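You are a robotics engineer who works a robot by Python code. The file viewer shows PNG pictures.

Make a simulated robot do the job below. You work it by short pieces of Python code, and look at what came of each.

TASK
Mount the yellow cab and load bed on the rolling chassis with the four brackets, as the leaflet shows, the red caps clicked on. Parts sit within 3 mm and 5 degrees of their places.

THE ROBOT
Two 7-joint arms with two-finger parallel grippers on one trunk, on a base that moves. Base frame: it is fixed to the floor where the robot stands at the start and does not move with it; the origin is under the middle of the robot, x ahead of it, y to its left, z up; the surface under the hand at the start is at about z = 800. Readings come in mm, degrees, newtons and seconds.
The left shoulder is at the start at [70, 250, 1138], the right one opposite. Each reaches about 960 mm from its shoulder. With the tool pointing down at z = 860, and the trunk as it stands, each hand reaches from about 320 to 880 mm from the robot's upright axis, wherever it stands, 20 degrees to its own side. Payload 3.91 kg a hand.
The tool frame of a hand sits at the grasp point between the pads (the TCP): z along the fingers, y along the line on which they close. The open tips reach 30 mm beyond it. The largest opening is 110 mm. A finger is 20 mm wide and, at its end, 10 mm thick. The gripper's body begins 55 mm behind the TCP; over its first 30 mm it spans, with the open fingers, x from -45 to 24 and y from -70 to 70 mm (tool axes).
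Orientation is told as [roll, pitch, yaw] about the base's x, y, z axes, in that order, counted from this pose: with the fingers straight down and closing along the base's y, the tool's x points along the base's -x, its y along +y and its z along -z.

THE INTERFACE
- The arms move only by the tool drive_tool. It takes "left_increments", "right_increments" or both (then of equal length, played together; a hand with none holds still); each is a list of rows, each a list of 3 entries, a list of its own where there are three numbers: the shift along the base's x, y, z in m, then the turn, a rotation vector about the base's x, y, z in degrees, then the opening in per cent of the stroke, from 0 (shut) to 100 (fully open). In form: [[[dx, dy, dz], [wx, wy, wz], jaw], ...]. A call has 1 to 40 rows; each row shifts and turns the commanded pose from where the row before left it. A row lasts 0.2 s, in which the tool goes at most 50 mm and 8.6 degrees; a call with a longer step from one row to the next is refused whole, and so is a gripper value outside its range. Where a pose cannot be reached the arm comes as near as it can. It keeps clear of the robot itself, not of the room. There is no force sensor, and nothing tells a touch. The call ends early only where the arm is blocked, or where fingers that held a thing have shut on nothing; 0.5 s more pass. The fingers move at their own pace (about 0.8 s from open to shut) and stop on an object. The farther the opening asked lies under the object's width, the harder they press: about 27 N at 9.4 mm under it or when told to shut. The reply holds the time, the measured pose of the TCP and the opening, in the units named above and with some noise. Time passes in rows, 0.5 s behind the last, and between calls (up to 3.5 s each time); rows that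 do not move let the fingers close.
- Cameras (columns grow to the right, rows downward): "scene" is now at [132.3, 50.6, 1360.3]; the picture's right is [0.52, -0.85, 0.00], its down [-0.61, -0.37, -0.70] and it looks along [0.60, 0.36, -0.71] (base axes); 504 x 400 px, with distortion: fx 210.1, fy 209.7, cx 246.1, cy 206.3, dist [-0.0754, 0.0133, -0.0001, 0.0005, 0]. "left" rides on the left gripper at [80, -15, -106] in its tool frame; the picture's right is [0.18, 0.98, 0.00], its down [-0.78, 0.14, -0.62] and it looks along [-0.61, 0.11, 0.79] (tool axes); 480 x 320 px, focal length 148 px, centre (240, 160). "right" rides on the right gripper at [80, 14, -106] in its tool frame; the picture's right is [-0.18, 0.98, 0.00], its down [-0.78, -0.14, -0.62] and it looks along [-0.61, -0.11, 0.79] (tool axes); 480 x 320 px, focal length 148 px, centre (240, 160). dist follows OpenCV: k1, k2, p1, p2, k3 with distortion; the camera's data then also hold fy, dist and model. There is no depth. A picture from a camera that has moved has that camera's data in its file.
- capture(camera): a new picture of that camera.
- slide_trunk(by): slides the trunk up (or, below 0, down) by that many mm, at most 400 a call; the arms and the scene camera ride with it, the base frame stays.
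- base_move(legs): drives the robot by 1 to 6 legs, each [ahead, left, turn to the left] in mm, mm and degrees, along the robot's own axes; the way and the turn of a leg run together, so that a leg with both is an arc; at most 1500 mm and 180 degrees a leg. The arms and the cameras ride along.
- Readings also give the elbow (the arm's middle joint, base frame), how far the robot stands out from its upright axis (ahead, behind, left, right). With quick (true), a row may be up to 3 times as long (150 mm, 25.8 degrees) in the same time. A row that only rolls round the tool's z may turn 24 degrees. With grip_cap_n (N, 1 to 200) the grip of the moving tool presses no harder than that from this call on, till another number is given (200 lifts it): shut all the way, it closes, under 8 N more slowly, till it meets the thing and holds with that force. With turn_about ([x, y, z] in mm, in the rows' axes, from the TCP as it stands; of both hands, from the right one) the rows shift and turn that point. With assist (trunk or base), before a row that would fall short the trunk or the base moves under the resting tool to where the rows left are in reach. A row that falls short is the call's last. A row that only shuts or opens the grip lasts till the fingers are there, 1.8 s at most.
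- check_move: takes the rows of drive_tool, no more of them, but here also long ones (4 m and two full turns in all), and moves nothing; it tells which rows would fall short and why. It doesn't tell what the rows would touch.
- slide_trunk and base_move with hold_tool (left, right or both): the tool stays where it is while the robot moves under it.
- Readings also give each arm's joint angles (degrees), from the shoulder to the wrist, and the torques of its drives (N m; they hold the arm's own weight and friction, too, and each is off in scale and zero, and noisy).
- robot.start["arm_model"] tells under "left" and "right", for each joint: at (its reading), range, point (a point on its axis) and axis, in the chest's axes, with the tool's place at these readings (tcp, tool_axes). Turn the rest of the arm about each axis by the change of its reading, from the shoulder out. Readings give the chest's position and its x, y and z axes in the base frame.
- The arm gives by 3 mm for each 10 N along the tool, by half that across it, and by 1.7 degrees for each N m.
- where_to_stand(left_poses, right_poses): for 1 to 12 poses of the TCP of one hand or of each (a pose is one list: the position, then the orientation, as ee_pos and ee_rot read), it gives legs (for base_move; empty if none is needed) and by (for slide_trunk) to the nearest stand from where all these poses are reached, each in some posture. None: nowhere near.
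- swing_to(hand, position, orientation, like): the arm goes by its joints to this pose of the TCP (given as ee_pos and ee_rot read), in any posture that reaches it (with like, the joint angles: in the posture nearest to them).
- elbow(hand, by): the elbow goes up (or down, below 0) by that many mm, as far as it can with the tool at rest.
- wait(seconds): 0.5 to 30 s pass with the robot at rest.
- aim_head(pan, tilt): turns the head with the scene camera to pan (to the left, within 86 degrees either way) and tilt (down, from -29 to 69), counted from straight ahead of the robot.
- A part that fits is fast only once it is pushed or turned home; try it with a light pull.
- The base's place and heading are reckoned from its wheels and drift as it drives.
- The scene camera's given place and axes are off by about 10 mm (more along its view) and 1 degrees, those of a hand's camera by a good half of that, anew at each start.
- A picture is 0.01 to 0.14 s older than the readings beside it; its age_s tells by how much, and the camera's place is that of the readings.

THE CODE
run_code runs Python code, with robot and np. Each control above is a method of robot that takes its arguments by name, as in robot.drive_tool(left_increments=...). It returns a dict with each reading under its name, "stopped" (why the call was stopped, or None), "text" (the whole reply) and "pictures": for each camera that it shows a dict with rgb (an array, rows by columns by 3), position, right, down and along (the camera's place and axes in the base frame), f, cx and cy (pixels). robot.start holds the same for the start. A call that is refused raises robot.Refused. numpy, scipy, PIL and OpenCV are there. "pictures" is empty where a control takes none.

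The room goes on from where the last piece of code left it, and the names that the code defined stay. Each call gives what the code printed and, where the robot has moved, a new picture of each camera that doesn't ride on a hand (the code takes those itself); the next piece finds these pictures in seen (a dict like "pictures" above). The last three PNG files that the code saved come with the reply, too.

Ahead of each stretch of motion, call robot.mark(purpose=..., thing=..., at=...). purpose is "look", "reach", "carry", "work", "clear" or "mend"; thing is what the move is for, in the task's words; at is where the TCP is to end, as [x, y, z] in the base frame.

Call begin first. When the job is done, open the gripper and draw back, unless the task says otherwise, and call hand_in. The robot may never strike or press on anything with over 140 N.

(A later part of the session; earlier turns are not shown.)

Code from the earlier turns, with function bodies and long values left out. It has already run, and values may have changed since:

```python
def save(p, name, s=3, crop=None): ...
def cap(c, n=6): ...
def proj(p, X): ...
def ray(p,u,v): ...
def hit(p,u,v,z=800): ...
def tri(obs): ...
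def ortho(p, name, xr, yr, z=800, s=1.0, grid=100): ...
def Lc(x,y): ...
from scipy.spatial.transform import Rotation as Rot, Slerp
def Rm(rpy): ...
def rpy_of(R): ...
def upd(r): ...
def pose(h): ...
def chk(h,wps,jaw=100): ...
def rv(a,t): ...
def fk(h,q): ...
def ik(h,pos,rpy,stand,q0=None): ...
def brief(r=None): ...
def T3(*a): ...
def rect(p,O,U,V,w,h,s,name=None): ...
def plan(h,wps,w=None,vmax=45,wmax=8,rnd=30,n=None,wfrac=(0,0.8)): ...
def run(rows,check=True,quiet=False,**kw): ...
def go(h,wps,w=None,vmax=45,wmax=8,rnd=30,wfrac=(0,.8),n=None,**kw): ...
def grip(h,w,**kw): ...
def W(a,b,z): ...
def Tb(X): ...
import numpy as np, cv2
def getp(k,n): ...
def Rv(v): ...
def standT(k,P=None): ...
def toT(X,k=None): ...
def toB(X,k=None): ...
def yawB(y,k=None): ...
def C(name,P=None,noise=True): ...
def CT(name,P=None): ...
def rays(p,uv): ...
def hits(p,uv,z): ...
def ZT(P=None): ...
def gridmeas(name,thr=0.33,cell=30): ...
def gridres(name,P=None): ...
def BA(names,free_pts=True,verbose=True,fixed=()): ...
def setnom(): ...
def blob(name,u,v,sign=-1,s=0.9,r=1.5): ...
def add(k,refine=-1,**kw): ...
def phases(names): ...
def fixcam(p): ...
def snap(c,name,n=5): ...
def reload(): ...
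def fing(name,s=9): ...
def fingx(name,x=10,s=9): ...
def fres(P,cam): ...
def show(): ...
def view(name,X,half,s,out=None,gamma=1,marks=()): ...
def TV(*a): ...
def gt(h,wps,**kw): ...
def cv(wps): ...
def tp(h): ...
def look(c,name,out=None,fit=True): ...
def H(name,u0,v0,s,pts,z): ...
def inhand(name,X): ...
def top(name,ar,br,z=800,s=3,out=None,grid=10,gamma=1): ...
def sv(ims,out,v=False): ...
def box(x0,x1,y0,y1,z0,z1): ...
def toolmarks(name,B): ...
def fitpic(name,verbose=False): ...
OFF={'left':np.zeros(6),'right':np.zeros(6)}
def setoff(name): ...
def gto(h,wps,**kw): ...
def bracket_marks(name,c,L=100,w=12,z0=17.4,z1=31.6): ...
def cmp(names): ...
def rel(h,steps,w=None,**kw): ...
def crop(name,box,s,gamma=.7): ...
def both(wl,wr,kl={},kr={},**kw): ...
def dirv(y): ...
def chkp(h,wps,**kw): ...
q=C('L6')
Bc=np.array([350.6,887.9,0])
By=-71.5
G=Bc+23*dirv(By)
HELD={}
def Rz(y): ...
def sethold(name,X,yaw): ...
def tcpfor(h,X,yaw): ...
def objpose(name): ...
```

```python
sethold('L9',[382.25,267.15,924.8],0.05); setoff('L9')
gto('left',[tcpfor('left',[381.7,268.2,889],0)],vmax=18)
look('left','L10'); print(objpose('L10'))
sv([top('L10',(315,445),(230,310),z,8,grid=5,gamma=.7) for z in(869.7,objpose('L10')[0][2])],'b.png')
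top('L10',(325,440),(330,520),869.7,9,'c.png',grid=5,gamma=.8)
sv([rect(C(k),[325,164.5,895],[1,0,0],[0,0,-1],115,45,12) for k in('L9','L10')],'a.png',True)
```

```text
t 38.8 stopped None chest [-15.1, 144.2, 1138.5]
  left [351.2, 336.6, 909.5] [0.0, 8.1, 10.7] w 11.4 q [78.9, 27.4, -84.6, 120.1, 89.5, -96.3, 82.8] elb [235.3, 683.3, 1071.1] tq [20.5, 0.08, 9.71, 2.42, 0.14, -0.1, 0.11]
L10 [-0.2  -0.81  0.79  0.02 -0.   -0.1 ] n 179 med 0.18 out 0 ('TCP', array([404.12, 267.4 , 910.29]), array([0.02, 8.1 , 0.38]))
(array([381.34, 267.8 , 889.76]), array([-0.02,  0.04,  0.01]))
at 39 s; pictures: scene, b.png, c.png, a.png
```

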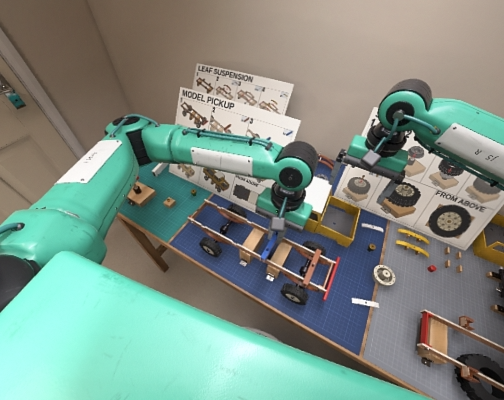

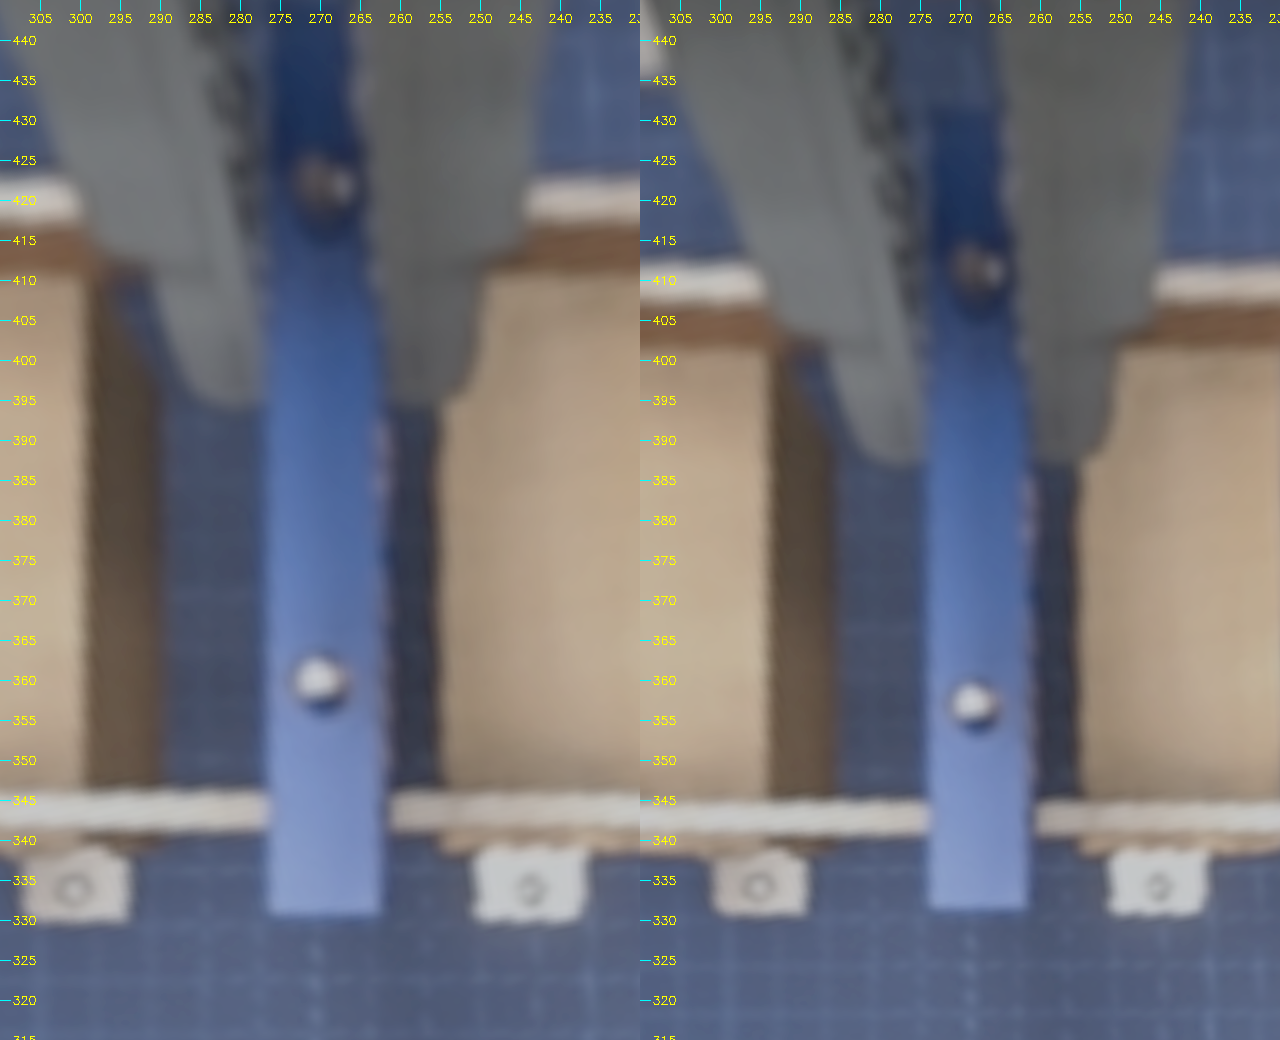

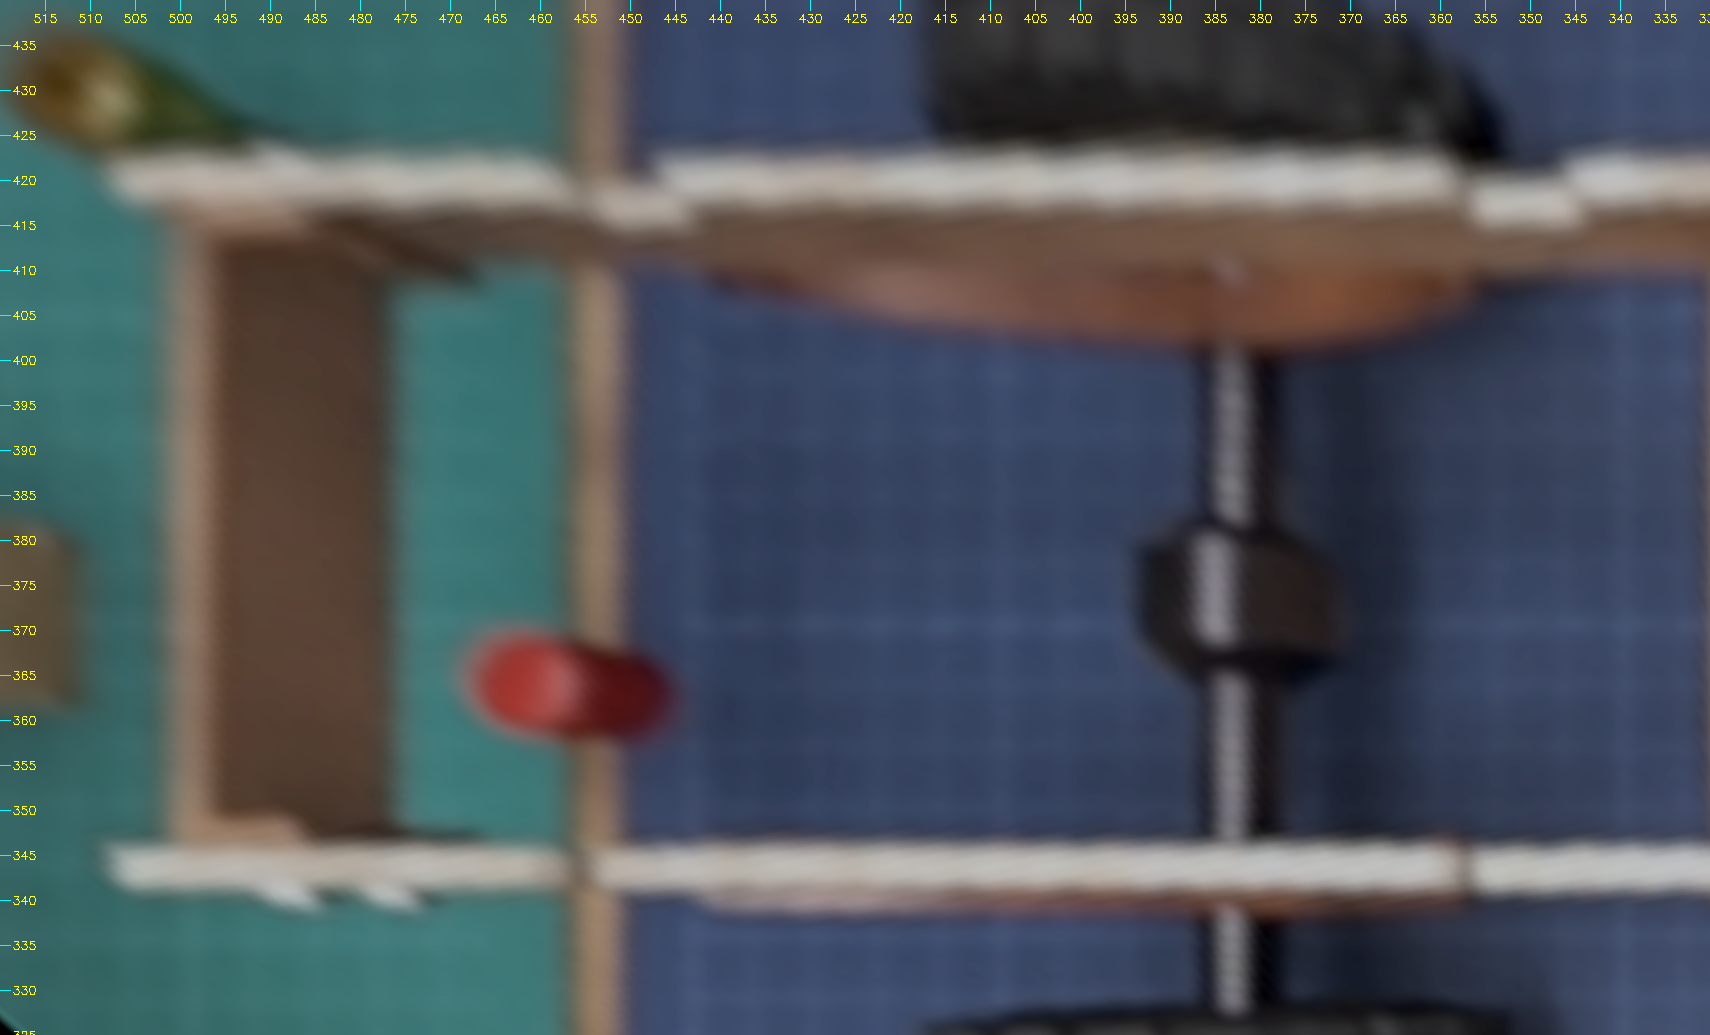

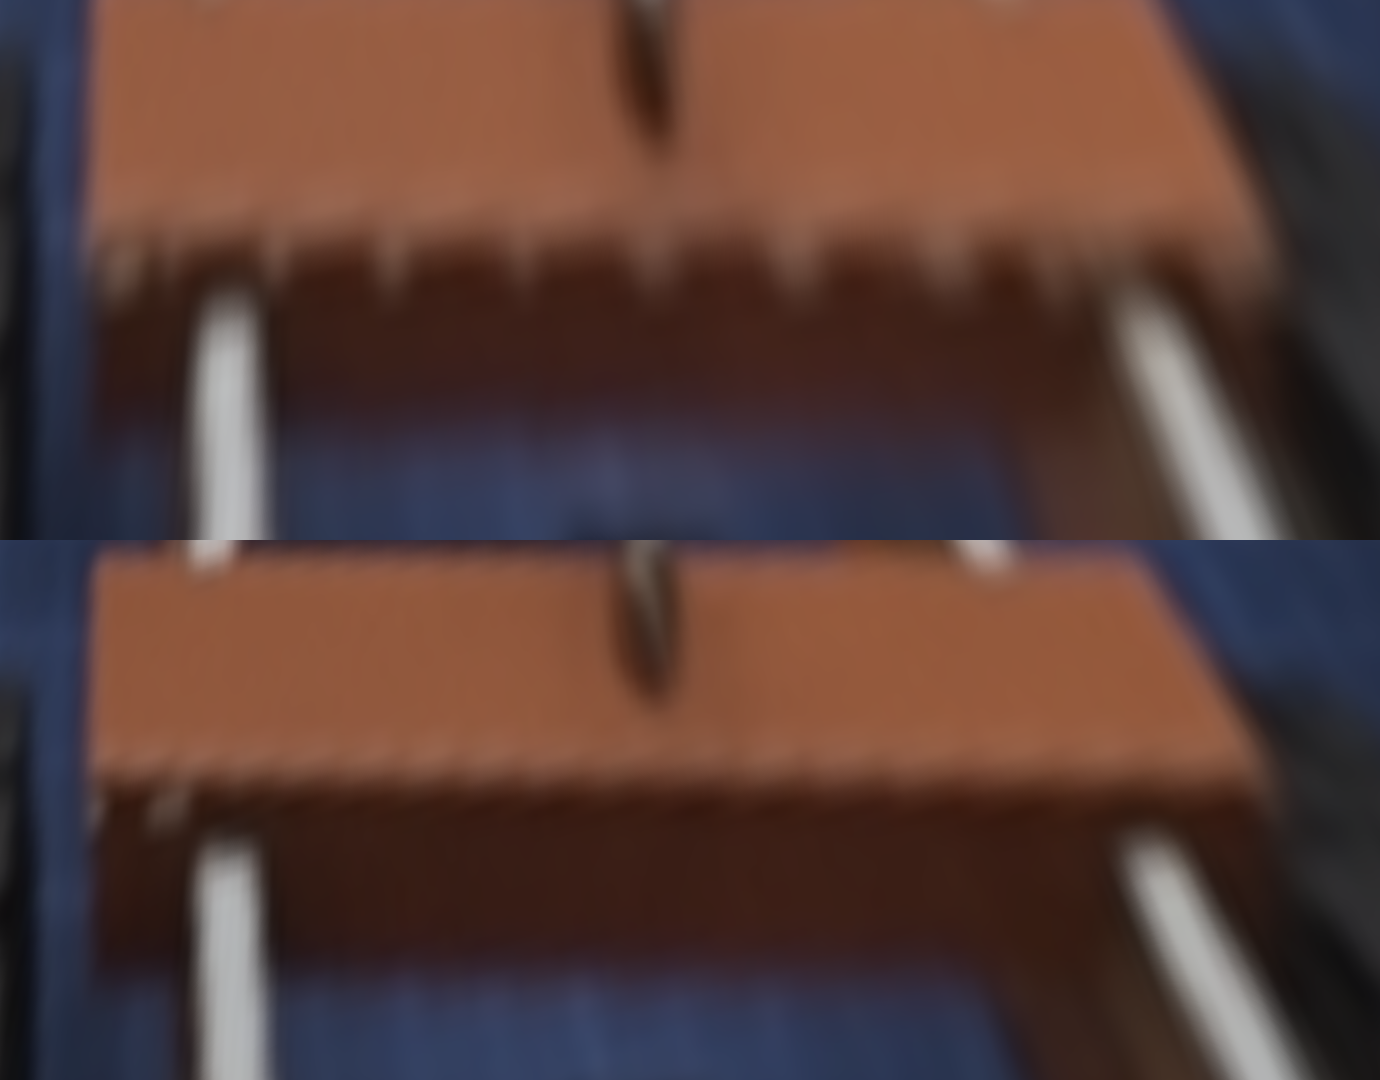

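```python
rel('left',[(.4,.4,-2),(0,0,-3),(0,0,-3),(0,0,-3),(0,0,-3),(0,0,-2.5),(0,0,-2)])
look('left','L11'); print(objpose('L11'))
sv([top('L11',(315,445),(230,310),z,8,grid=5,gamma=.7) for z in(869.7,objpose('L11')[0][2])],'b.png')
```

```text
t 40.4 stopped None chest [-14.7, 144.0, 1138.5]
  left [351.3, 336.5, 893.0] [0.0, 8.0, 10.7] w 11.4 q [77.5, 27.7, -85.8, 119.8, 87.3, -95.2, 82.2] elb [236.2, 682.5, 1058.6] tq [17.1, 0.82, 6.71, 4.27, 0.95, -0.82, 0.08]
L11 [ 0.27  0.45  0.23  0.06 -0.04 -0.1 ] n 139 med 0.17 out 2 ('TCP', array([404.89, 268.44, 893.23]), array([0.05, 7.95, 0.38]))
(array([382.16, 268.86, 872.64]), array([ 0.01, -0.11,  0.01]))
at 40 s; pictures: scene, b.png
```

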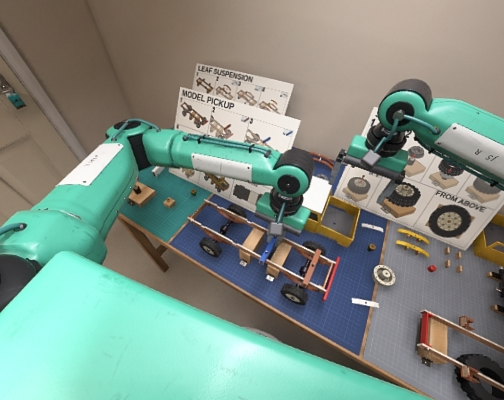

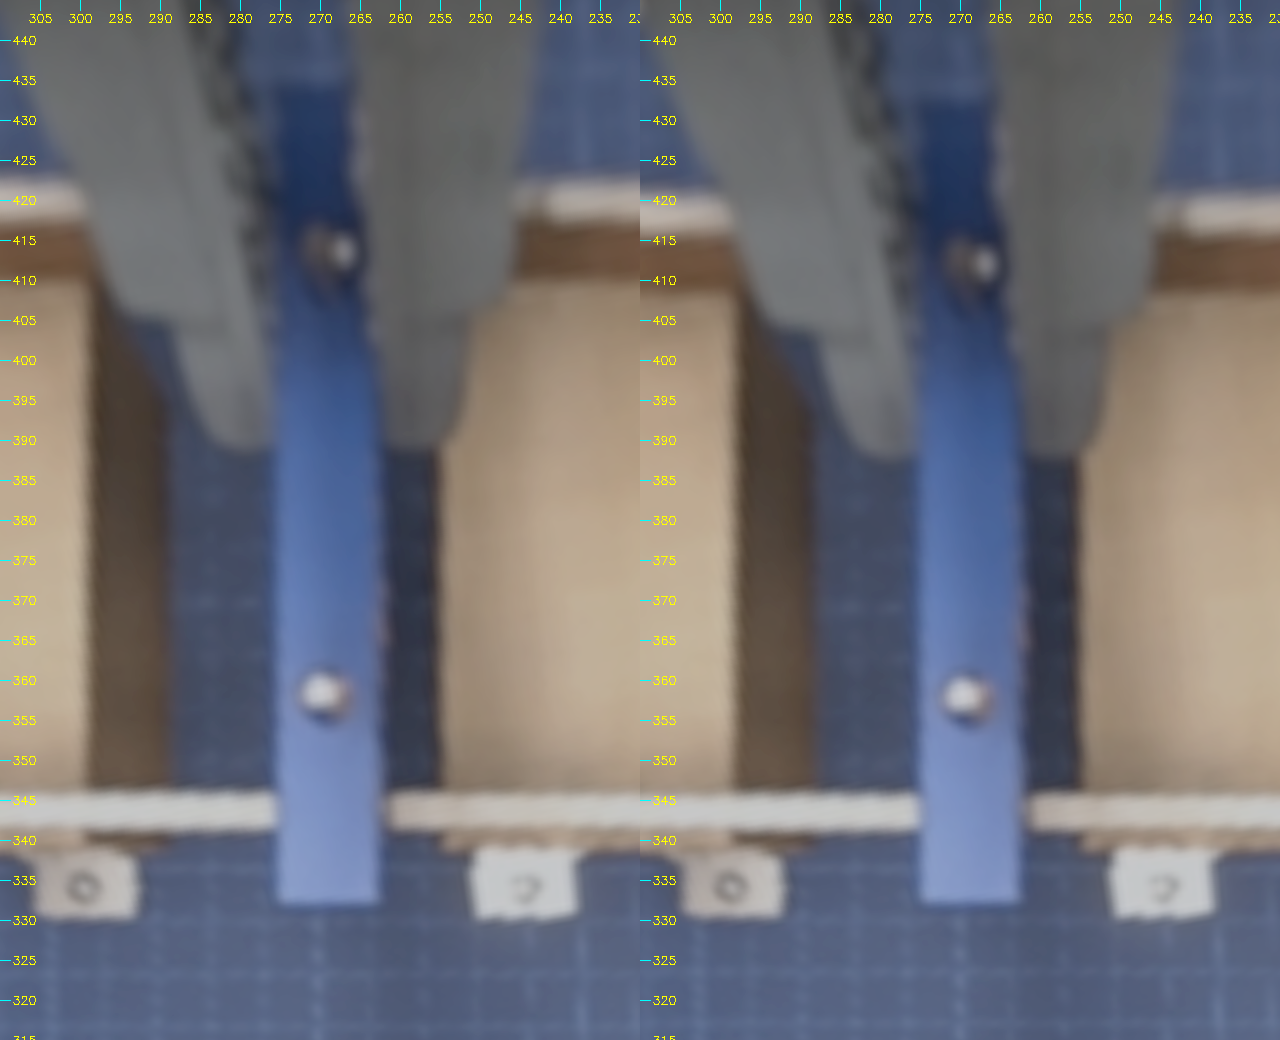

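```python
robot.mark(purpose='clear',thing='blue bracket',at=list(toB([405,268,950])))
grip('left',26)
OFF['left'][:]=[0,0,.6,0,0,0]
robot.mark(purpose='reach',thing='grey bracket',at=list(toB([506,793.5,839])))
r=gto('left',[(405,268.5,955,[0,8,0]),(440,680,960,6),(503,793,935,9),(505,793.5,882,9)],rnd=35)
look('left','L12','a.png'); look('scene','S10')
sv([top('L12',(440,680),(740,900),823.5,5,grid=10,gamma=.7),top('L5',(440,680),(740,900),823.5,5,grid=10,gamma=.7)],'b.png')
```

```text
t 41.2 stopped None chest [-15.2, 144.1, 1138.4]
  left [349.9, 338.6, 890.9] [0.0, 8.1, 10.7] w 26.3 q [77.3, 27.8, -85.9, 119.9, 87.1, -95.1, 82.1] elb [231.7, 681.3, 1056.7] tq [20.79, 0.5, 9.09, 2.33, 0.2, -0.22, 0.03]
t 45.4 stopped None chest [-16.0, 145.7, 1140.0]
  left [359.2, 869.9, 879.0] [0.4, -0.1, 19.1] w 26.3 q [74.8, 66.9, -78.5, 80.4, 84.0, -86.3, 11.8] elb [-9.9, 797.9, 1095.7] tq [18.43, 4.41, 9.83, 1.77, 0.01, -0.25, 0.13]
L12 [-0.16 -0.59  1.84  0.02 -0.04  0.03] n 100 med 0.05 out 0 ('TCP', array([506.69, 791.03, 880.84]), array([ 0.41, -0.14,  8.91]))
S10 [ 0.17 -0.03 -0.21  0.02 -0.02 -0.  ] n 164 med 0.16 out 0
at 45 s; pictures: scene, a.png, b.png
```

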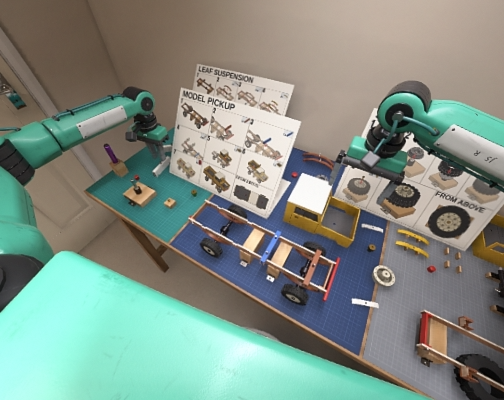

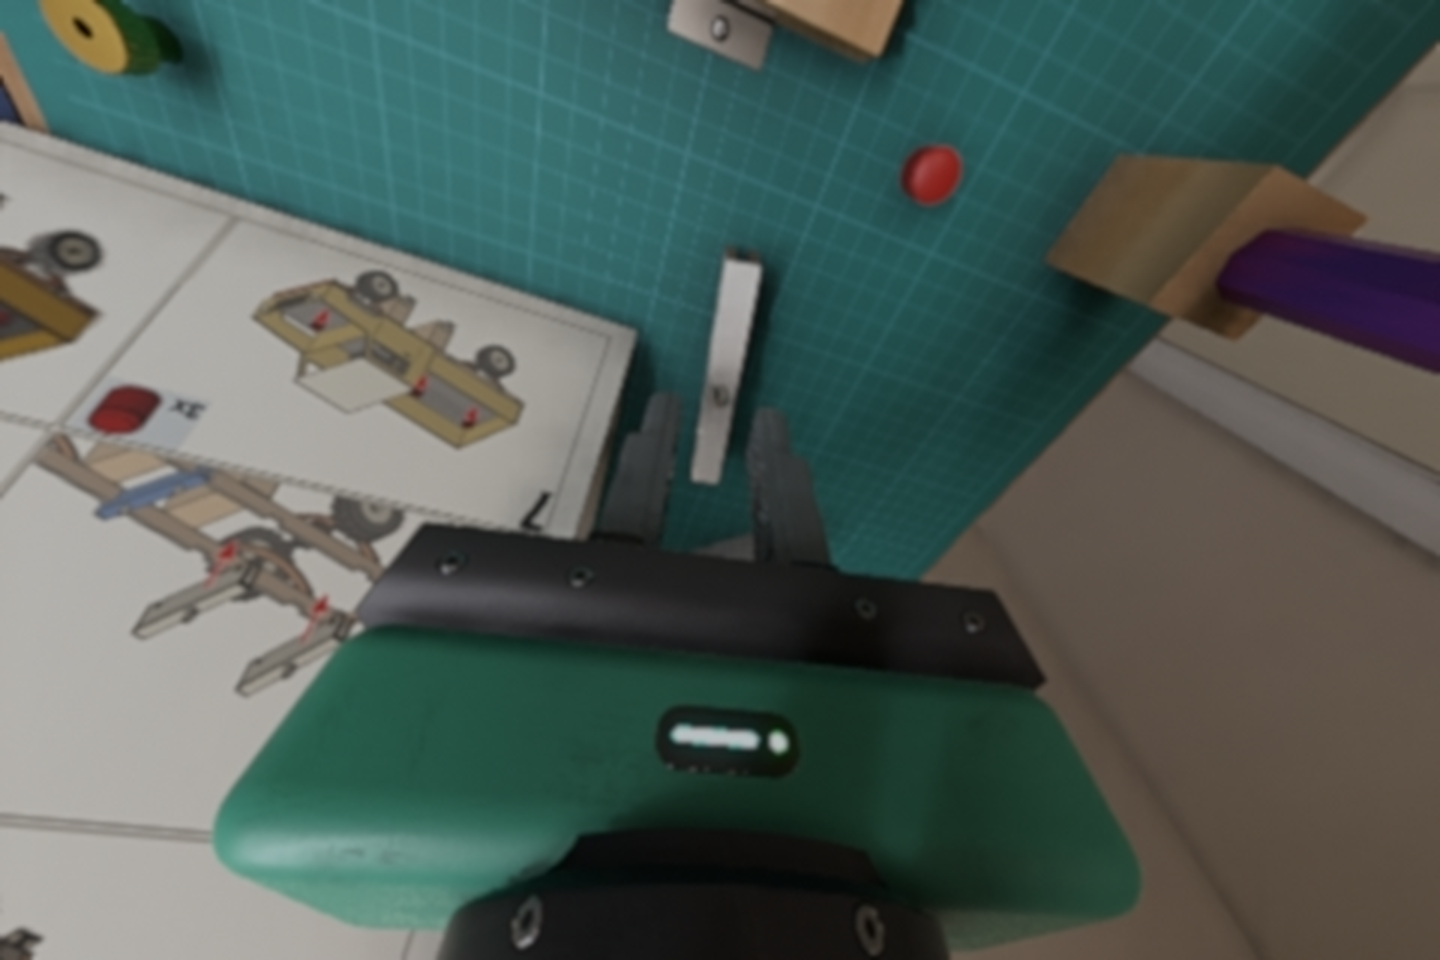

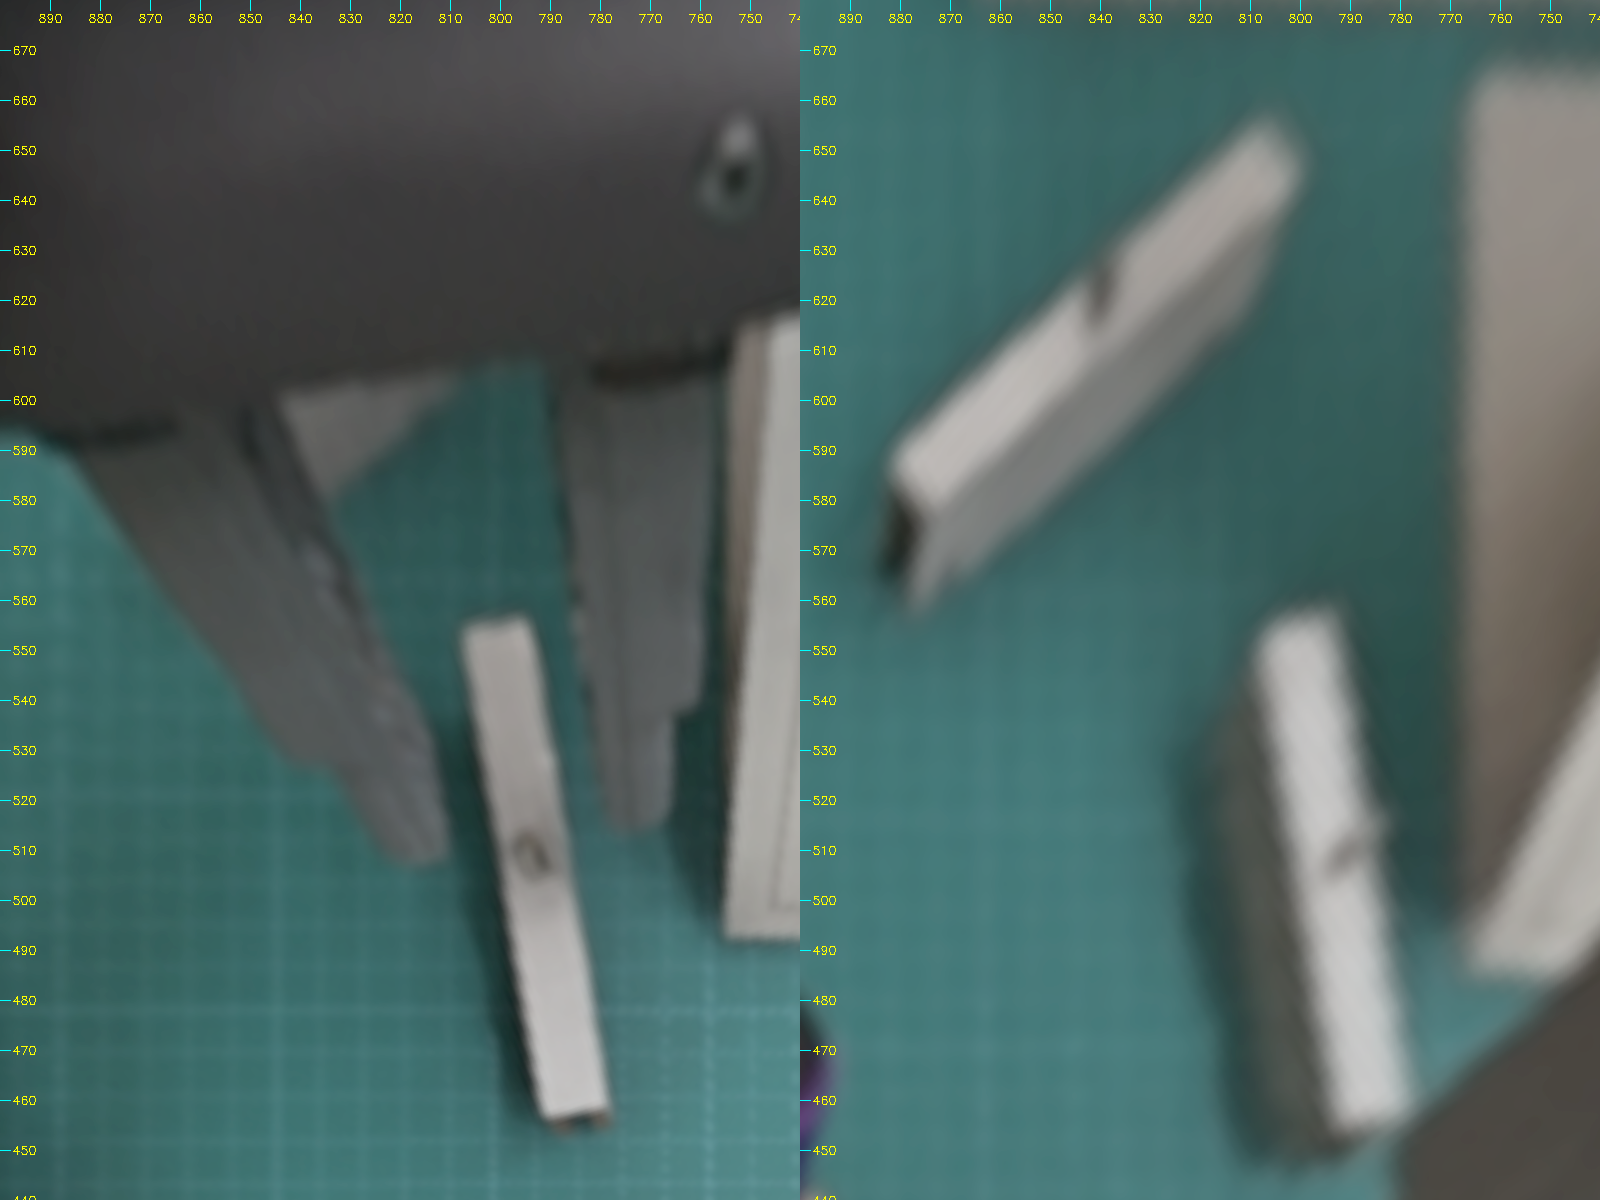

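```python
setoff('L12')
gto('left',[(506.3,793.2,839,9.2)],vmax=18)
grip('left',0)
look('left','L13','a.png')
sv([top(k,(445,570),(760,830),823.5,9,grid=5,gamma=.7) for k in('L12','L13')],'b.png')
```

```text
t 46.5 stopped None chest [-15.9, 145.8, 1140.0]
  left [359.0, 872.0, 838.1] [0.0, -0.2, 19.2] w 26.3 q [70.7, 66.2, -78.9, 78.6, 83.7, -81.6, 10.8] elb [-3.8, 797.5, 1086.2] tq [18.1, 6.7, 10.38, 2.09, 0.04, -0.02, 0.1]
t 47.1 stopped None chest [-16.0, 145.7, 1140.0]
  left [357.7, 872.9, 837.9] [-0.1, -0.2, 19.2] w 11.2 q [70.7, 66.2, -78.9, 78.4, 83.7, -81.6, 10.7] elb [-3.8, 797.5, 1086.2] tq [17.98, 5.83, 9.53, 1.72, 0.02, -0.2, 0.09]
L13 [-0.65 -0.98  0.41 -0.06 -0.05 -0.04] n 97 med 0.07 out 0 ('TCP', array([505.19, 793.95, 838.31]), array([-0.17, -0.23,  8.95]))
at 47 s; pictures: scene, a.png, b.png
```

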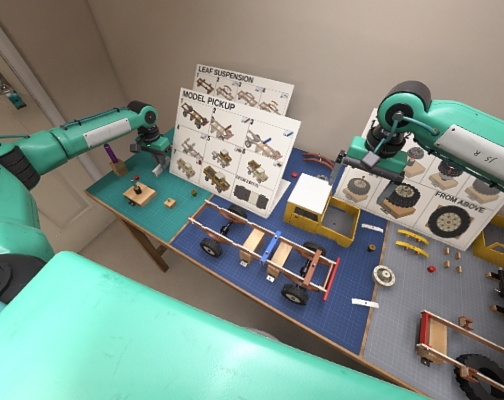

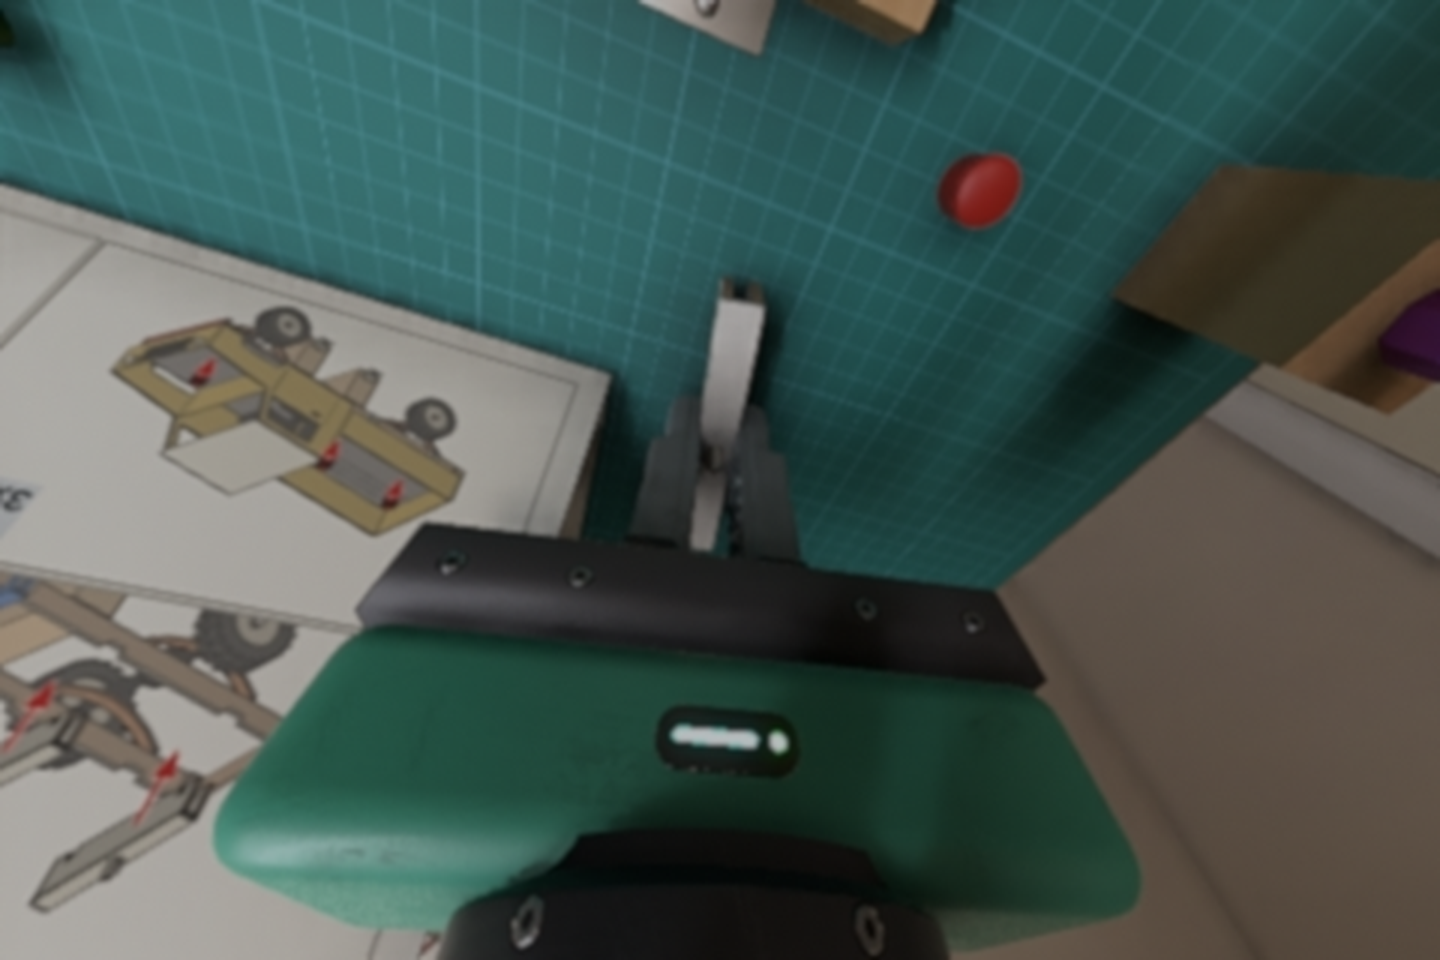

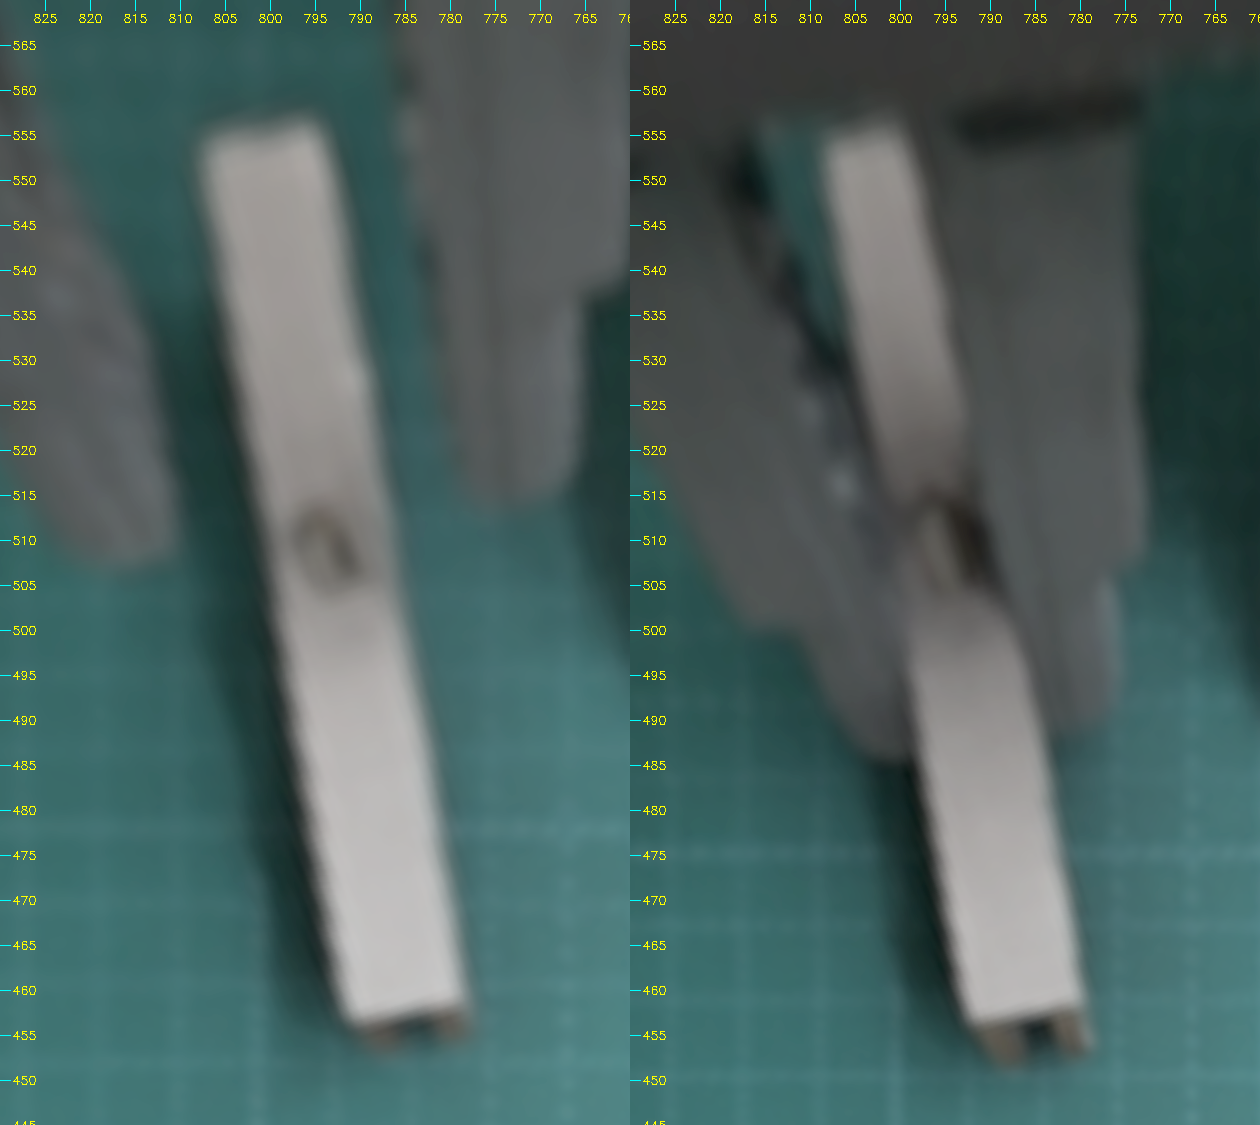

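```python
sethold('L13',[506.7,794.05,823.5],9.14); OFF['left'][:]=[0,-.3,.7,0,0,0]
robot.mark(purpose='carry',thing='grey bracket',at=list(toB(tcpfor('left',[381.8,352.2,885.3],0)[:3])))
r=gto('left',[(500,793,900,9),(470,770,965,8),tcpfor('left',[381.8,352.2,950],0),tcpfor('left',[381.8,352.2,904],0)],rnd=35)
look('left','L14','a.png'); print(objpose('L14'))
sv([top('L14',(315,445),(312,392),z,8,grid=5,gamma=.7) for z in(869.7,objpose('L14')[0][2])],'b.png')
sv([top(k,(330,435),(335,470),869.7,7,grid=5,gamma=.8) for k in('R12','L11')],'c.png')
```

```text
t 51.0 stopped None chest [-15.3, 143.8, 1136.7]
  left [309.7, 415.3, 921.5] [-0.2, 0.1, 10.2] w 11.4 q [79.4, 43.1, -83.2, 132.5, 83.8, -94.6, 78.4] elb [152.0, 750.9, 1086.8] tq [18.52, 0.62, 8.52, 1.62, 0.1, -0.15, 0.01]
L14 [ 0.77 -0.53  0.08 -0.1  -0.22 -0.05] n 151 med 0.21 out 2 ('TCP', array([378.25, 352.32, 921.58]), array([-0.34, -0.1 , -0.07]))
(array([379.72, 352.14, 906.77]), array([-0.17,  0.13,  0.12]))
at 51 s; pictures: scene, a.png, b.png, c.png
```

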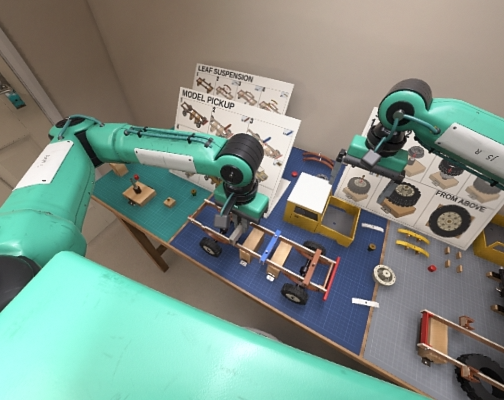

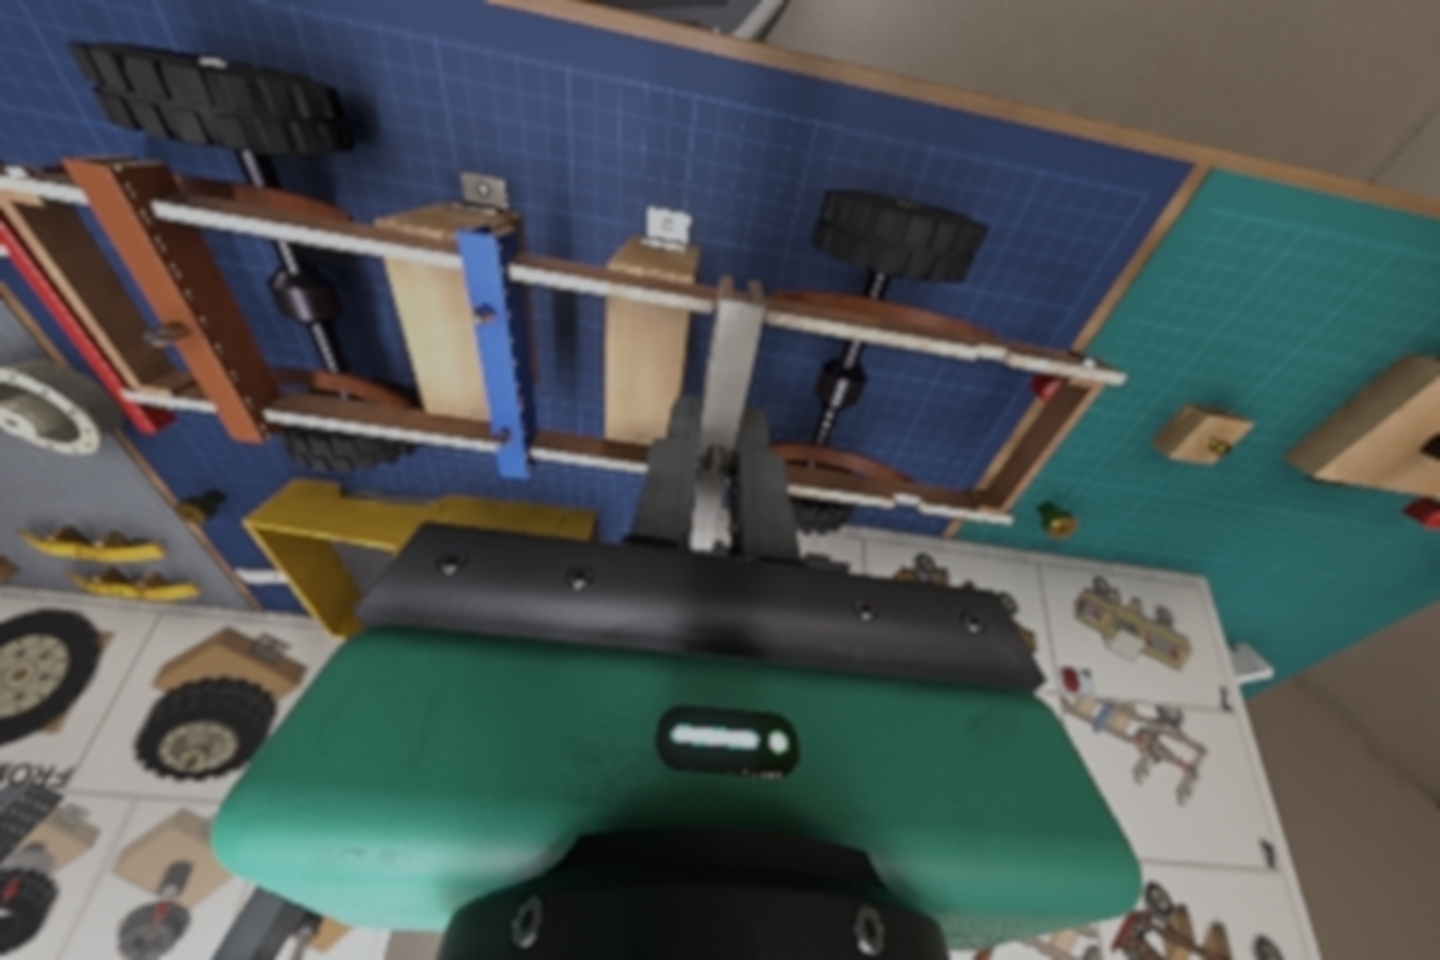

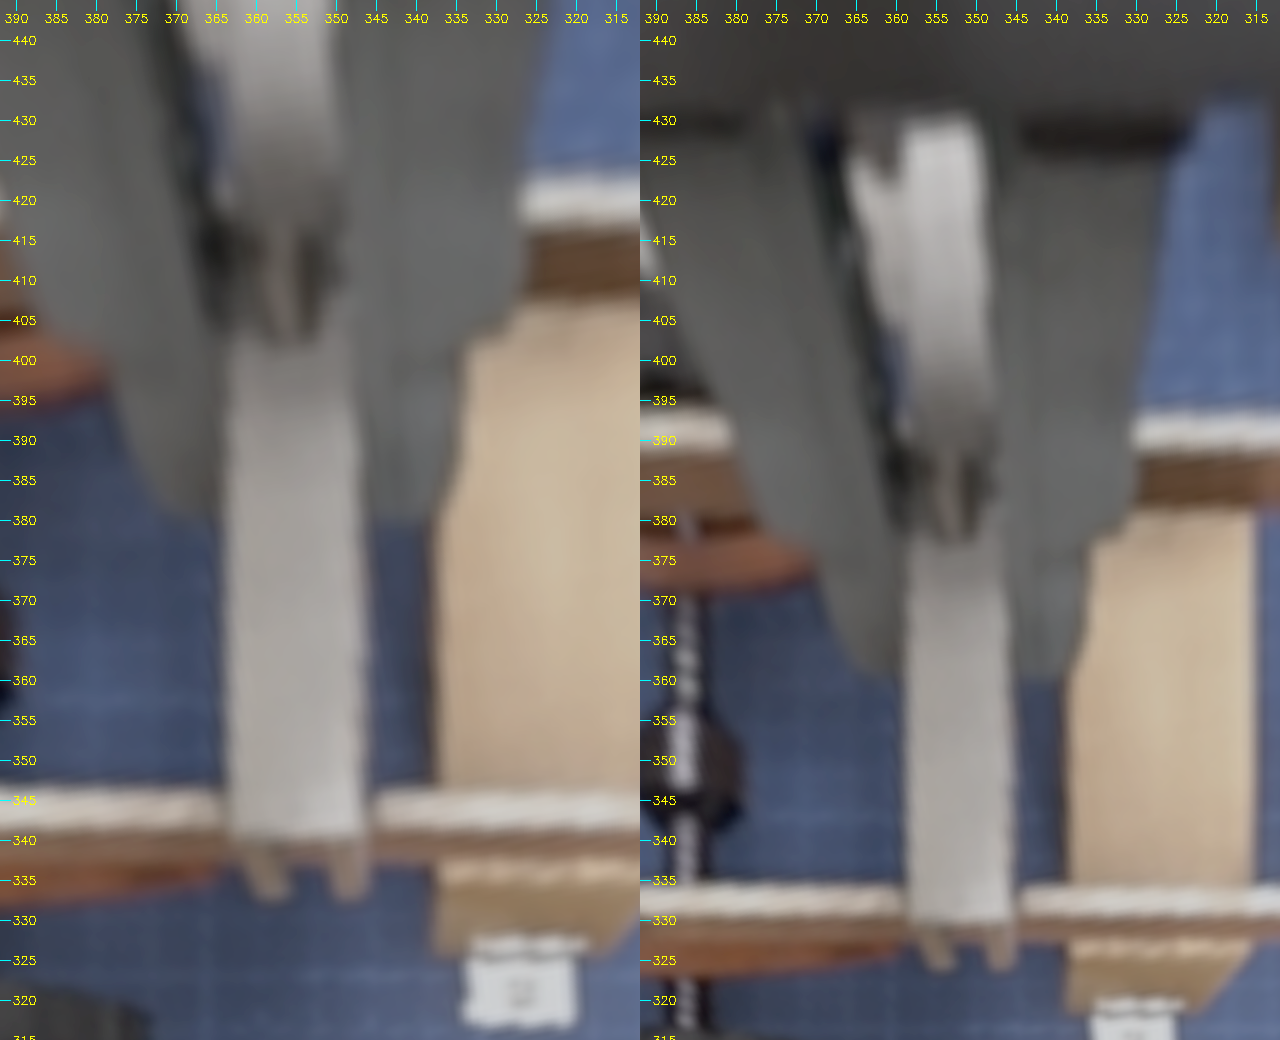

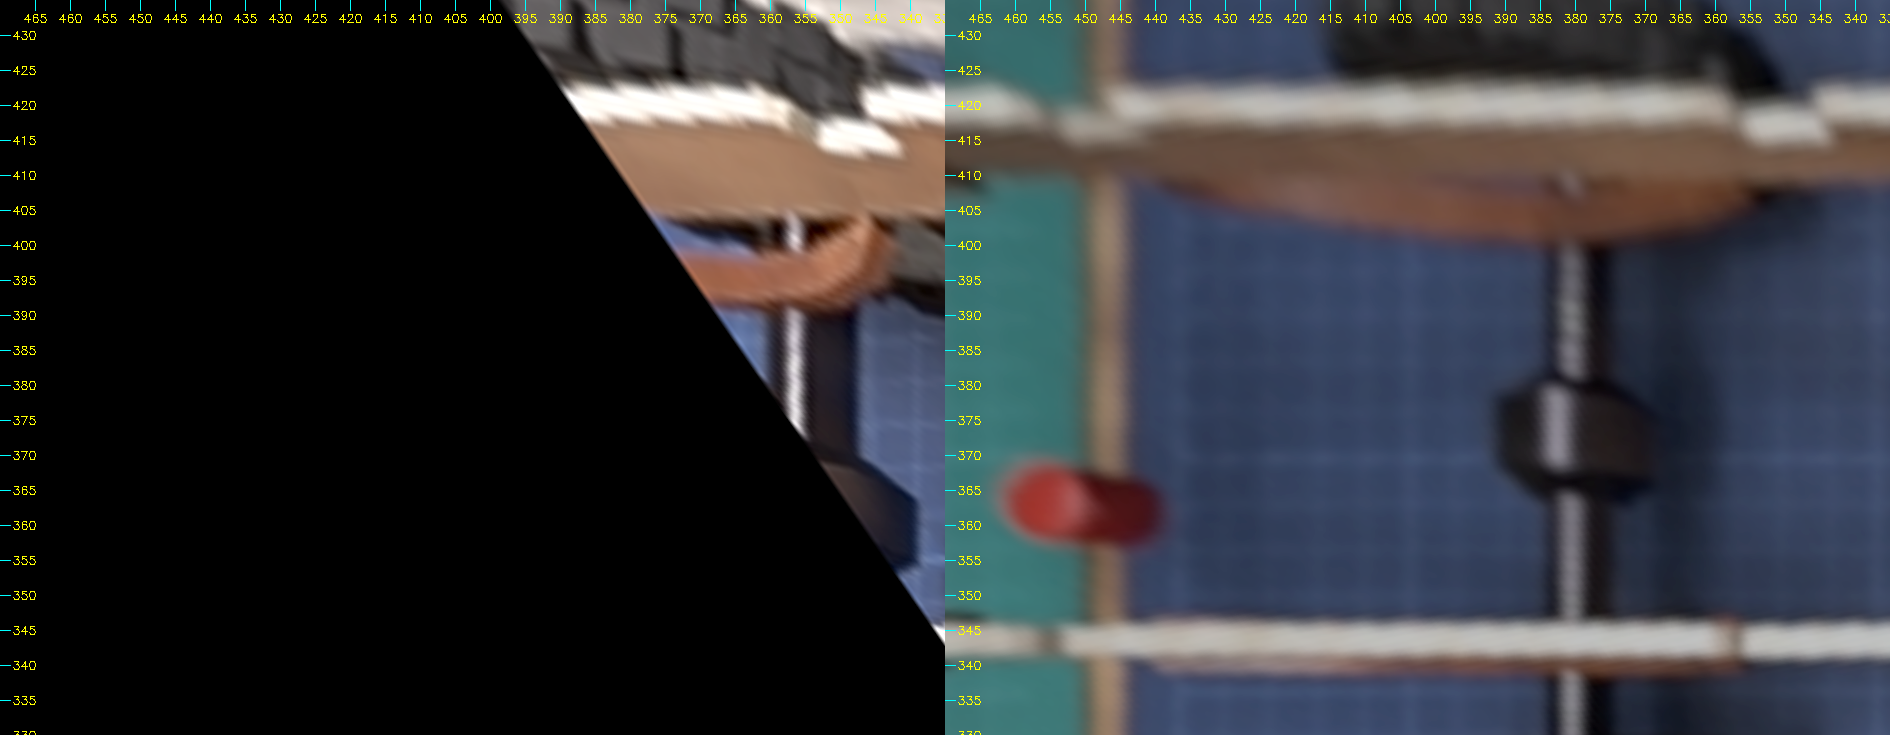

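```python
rel('left',[(1.2,-.3,-3.5),(.8,0,-3.5)])
look('left','L15'); X,o=objpose('L15'); print(X,o)
e=np.array([381.8,351.9])-X[:2]
if np.abs(e).max()<1.2:
    d=X[2]-883
    rel('left',[(e[0],e[1],-1.5)]+[(0,0,-(d-1.5)/5)]*5)
    look('left','L16'); print(objpose('L16'))
    sv([top('L16',(315,445),(312,392),z,8,grid=5,gamma=.7) for z in(869.7,objpose('L16')[0][2])],'b.png')
```

```text
t 51.8 stopped None chest [-15.2, 143.8, 1136.7]
  left [313.7, 416.3, 912.5] [-0.1, 0.1, 10.2] w 11.4 q [78.6, 43.0, -83.8, 131.8, 82.6, -94.1, 77.9] elb [149.8, 750.5, 1077.2] tq [17.6, 0.68, 8.06, 2.39, -0.03, 0.0, 0.03]
L15 [-0.02 -1.11  0.58 -0.17 -0.17 -0.03] n 147 med 0.23 out 0 ('TCP', array([381.48, 352.16, 913.08]), array([-0.29, -0.04, -0.05]))
[382.93 351.99 898.27] [-0.12  0.18  0.15]
t 53.2 stopped None chest [-15.1, 144.2, 1136.7]
  left [312.7, 415.6, 898.6] [-0.2, -0.2, 10.1] w 11.4 q [77.2, 42.9, -84.9, 131.8, 80.2, -93.3, 77.8] elb [149.7, 747.7, 1072.3] tq [14.22, 0.89, 6.12, 3.07, 0.66, 0.29, 0.04]
L16 [-0.31 -0.97  0.55 -0.03 -0.06 -0.03] n 141 med 0.19 out 1 ('TCP', array([380.11, 351.84, 899.15]), array([-0.24, -0.25, -0.14]))
(array([381.62, 351.68, 884.34]), array([-0.07, -0.03,  0.05]))
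at 53 s; pictures: scene, b.png
```

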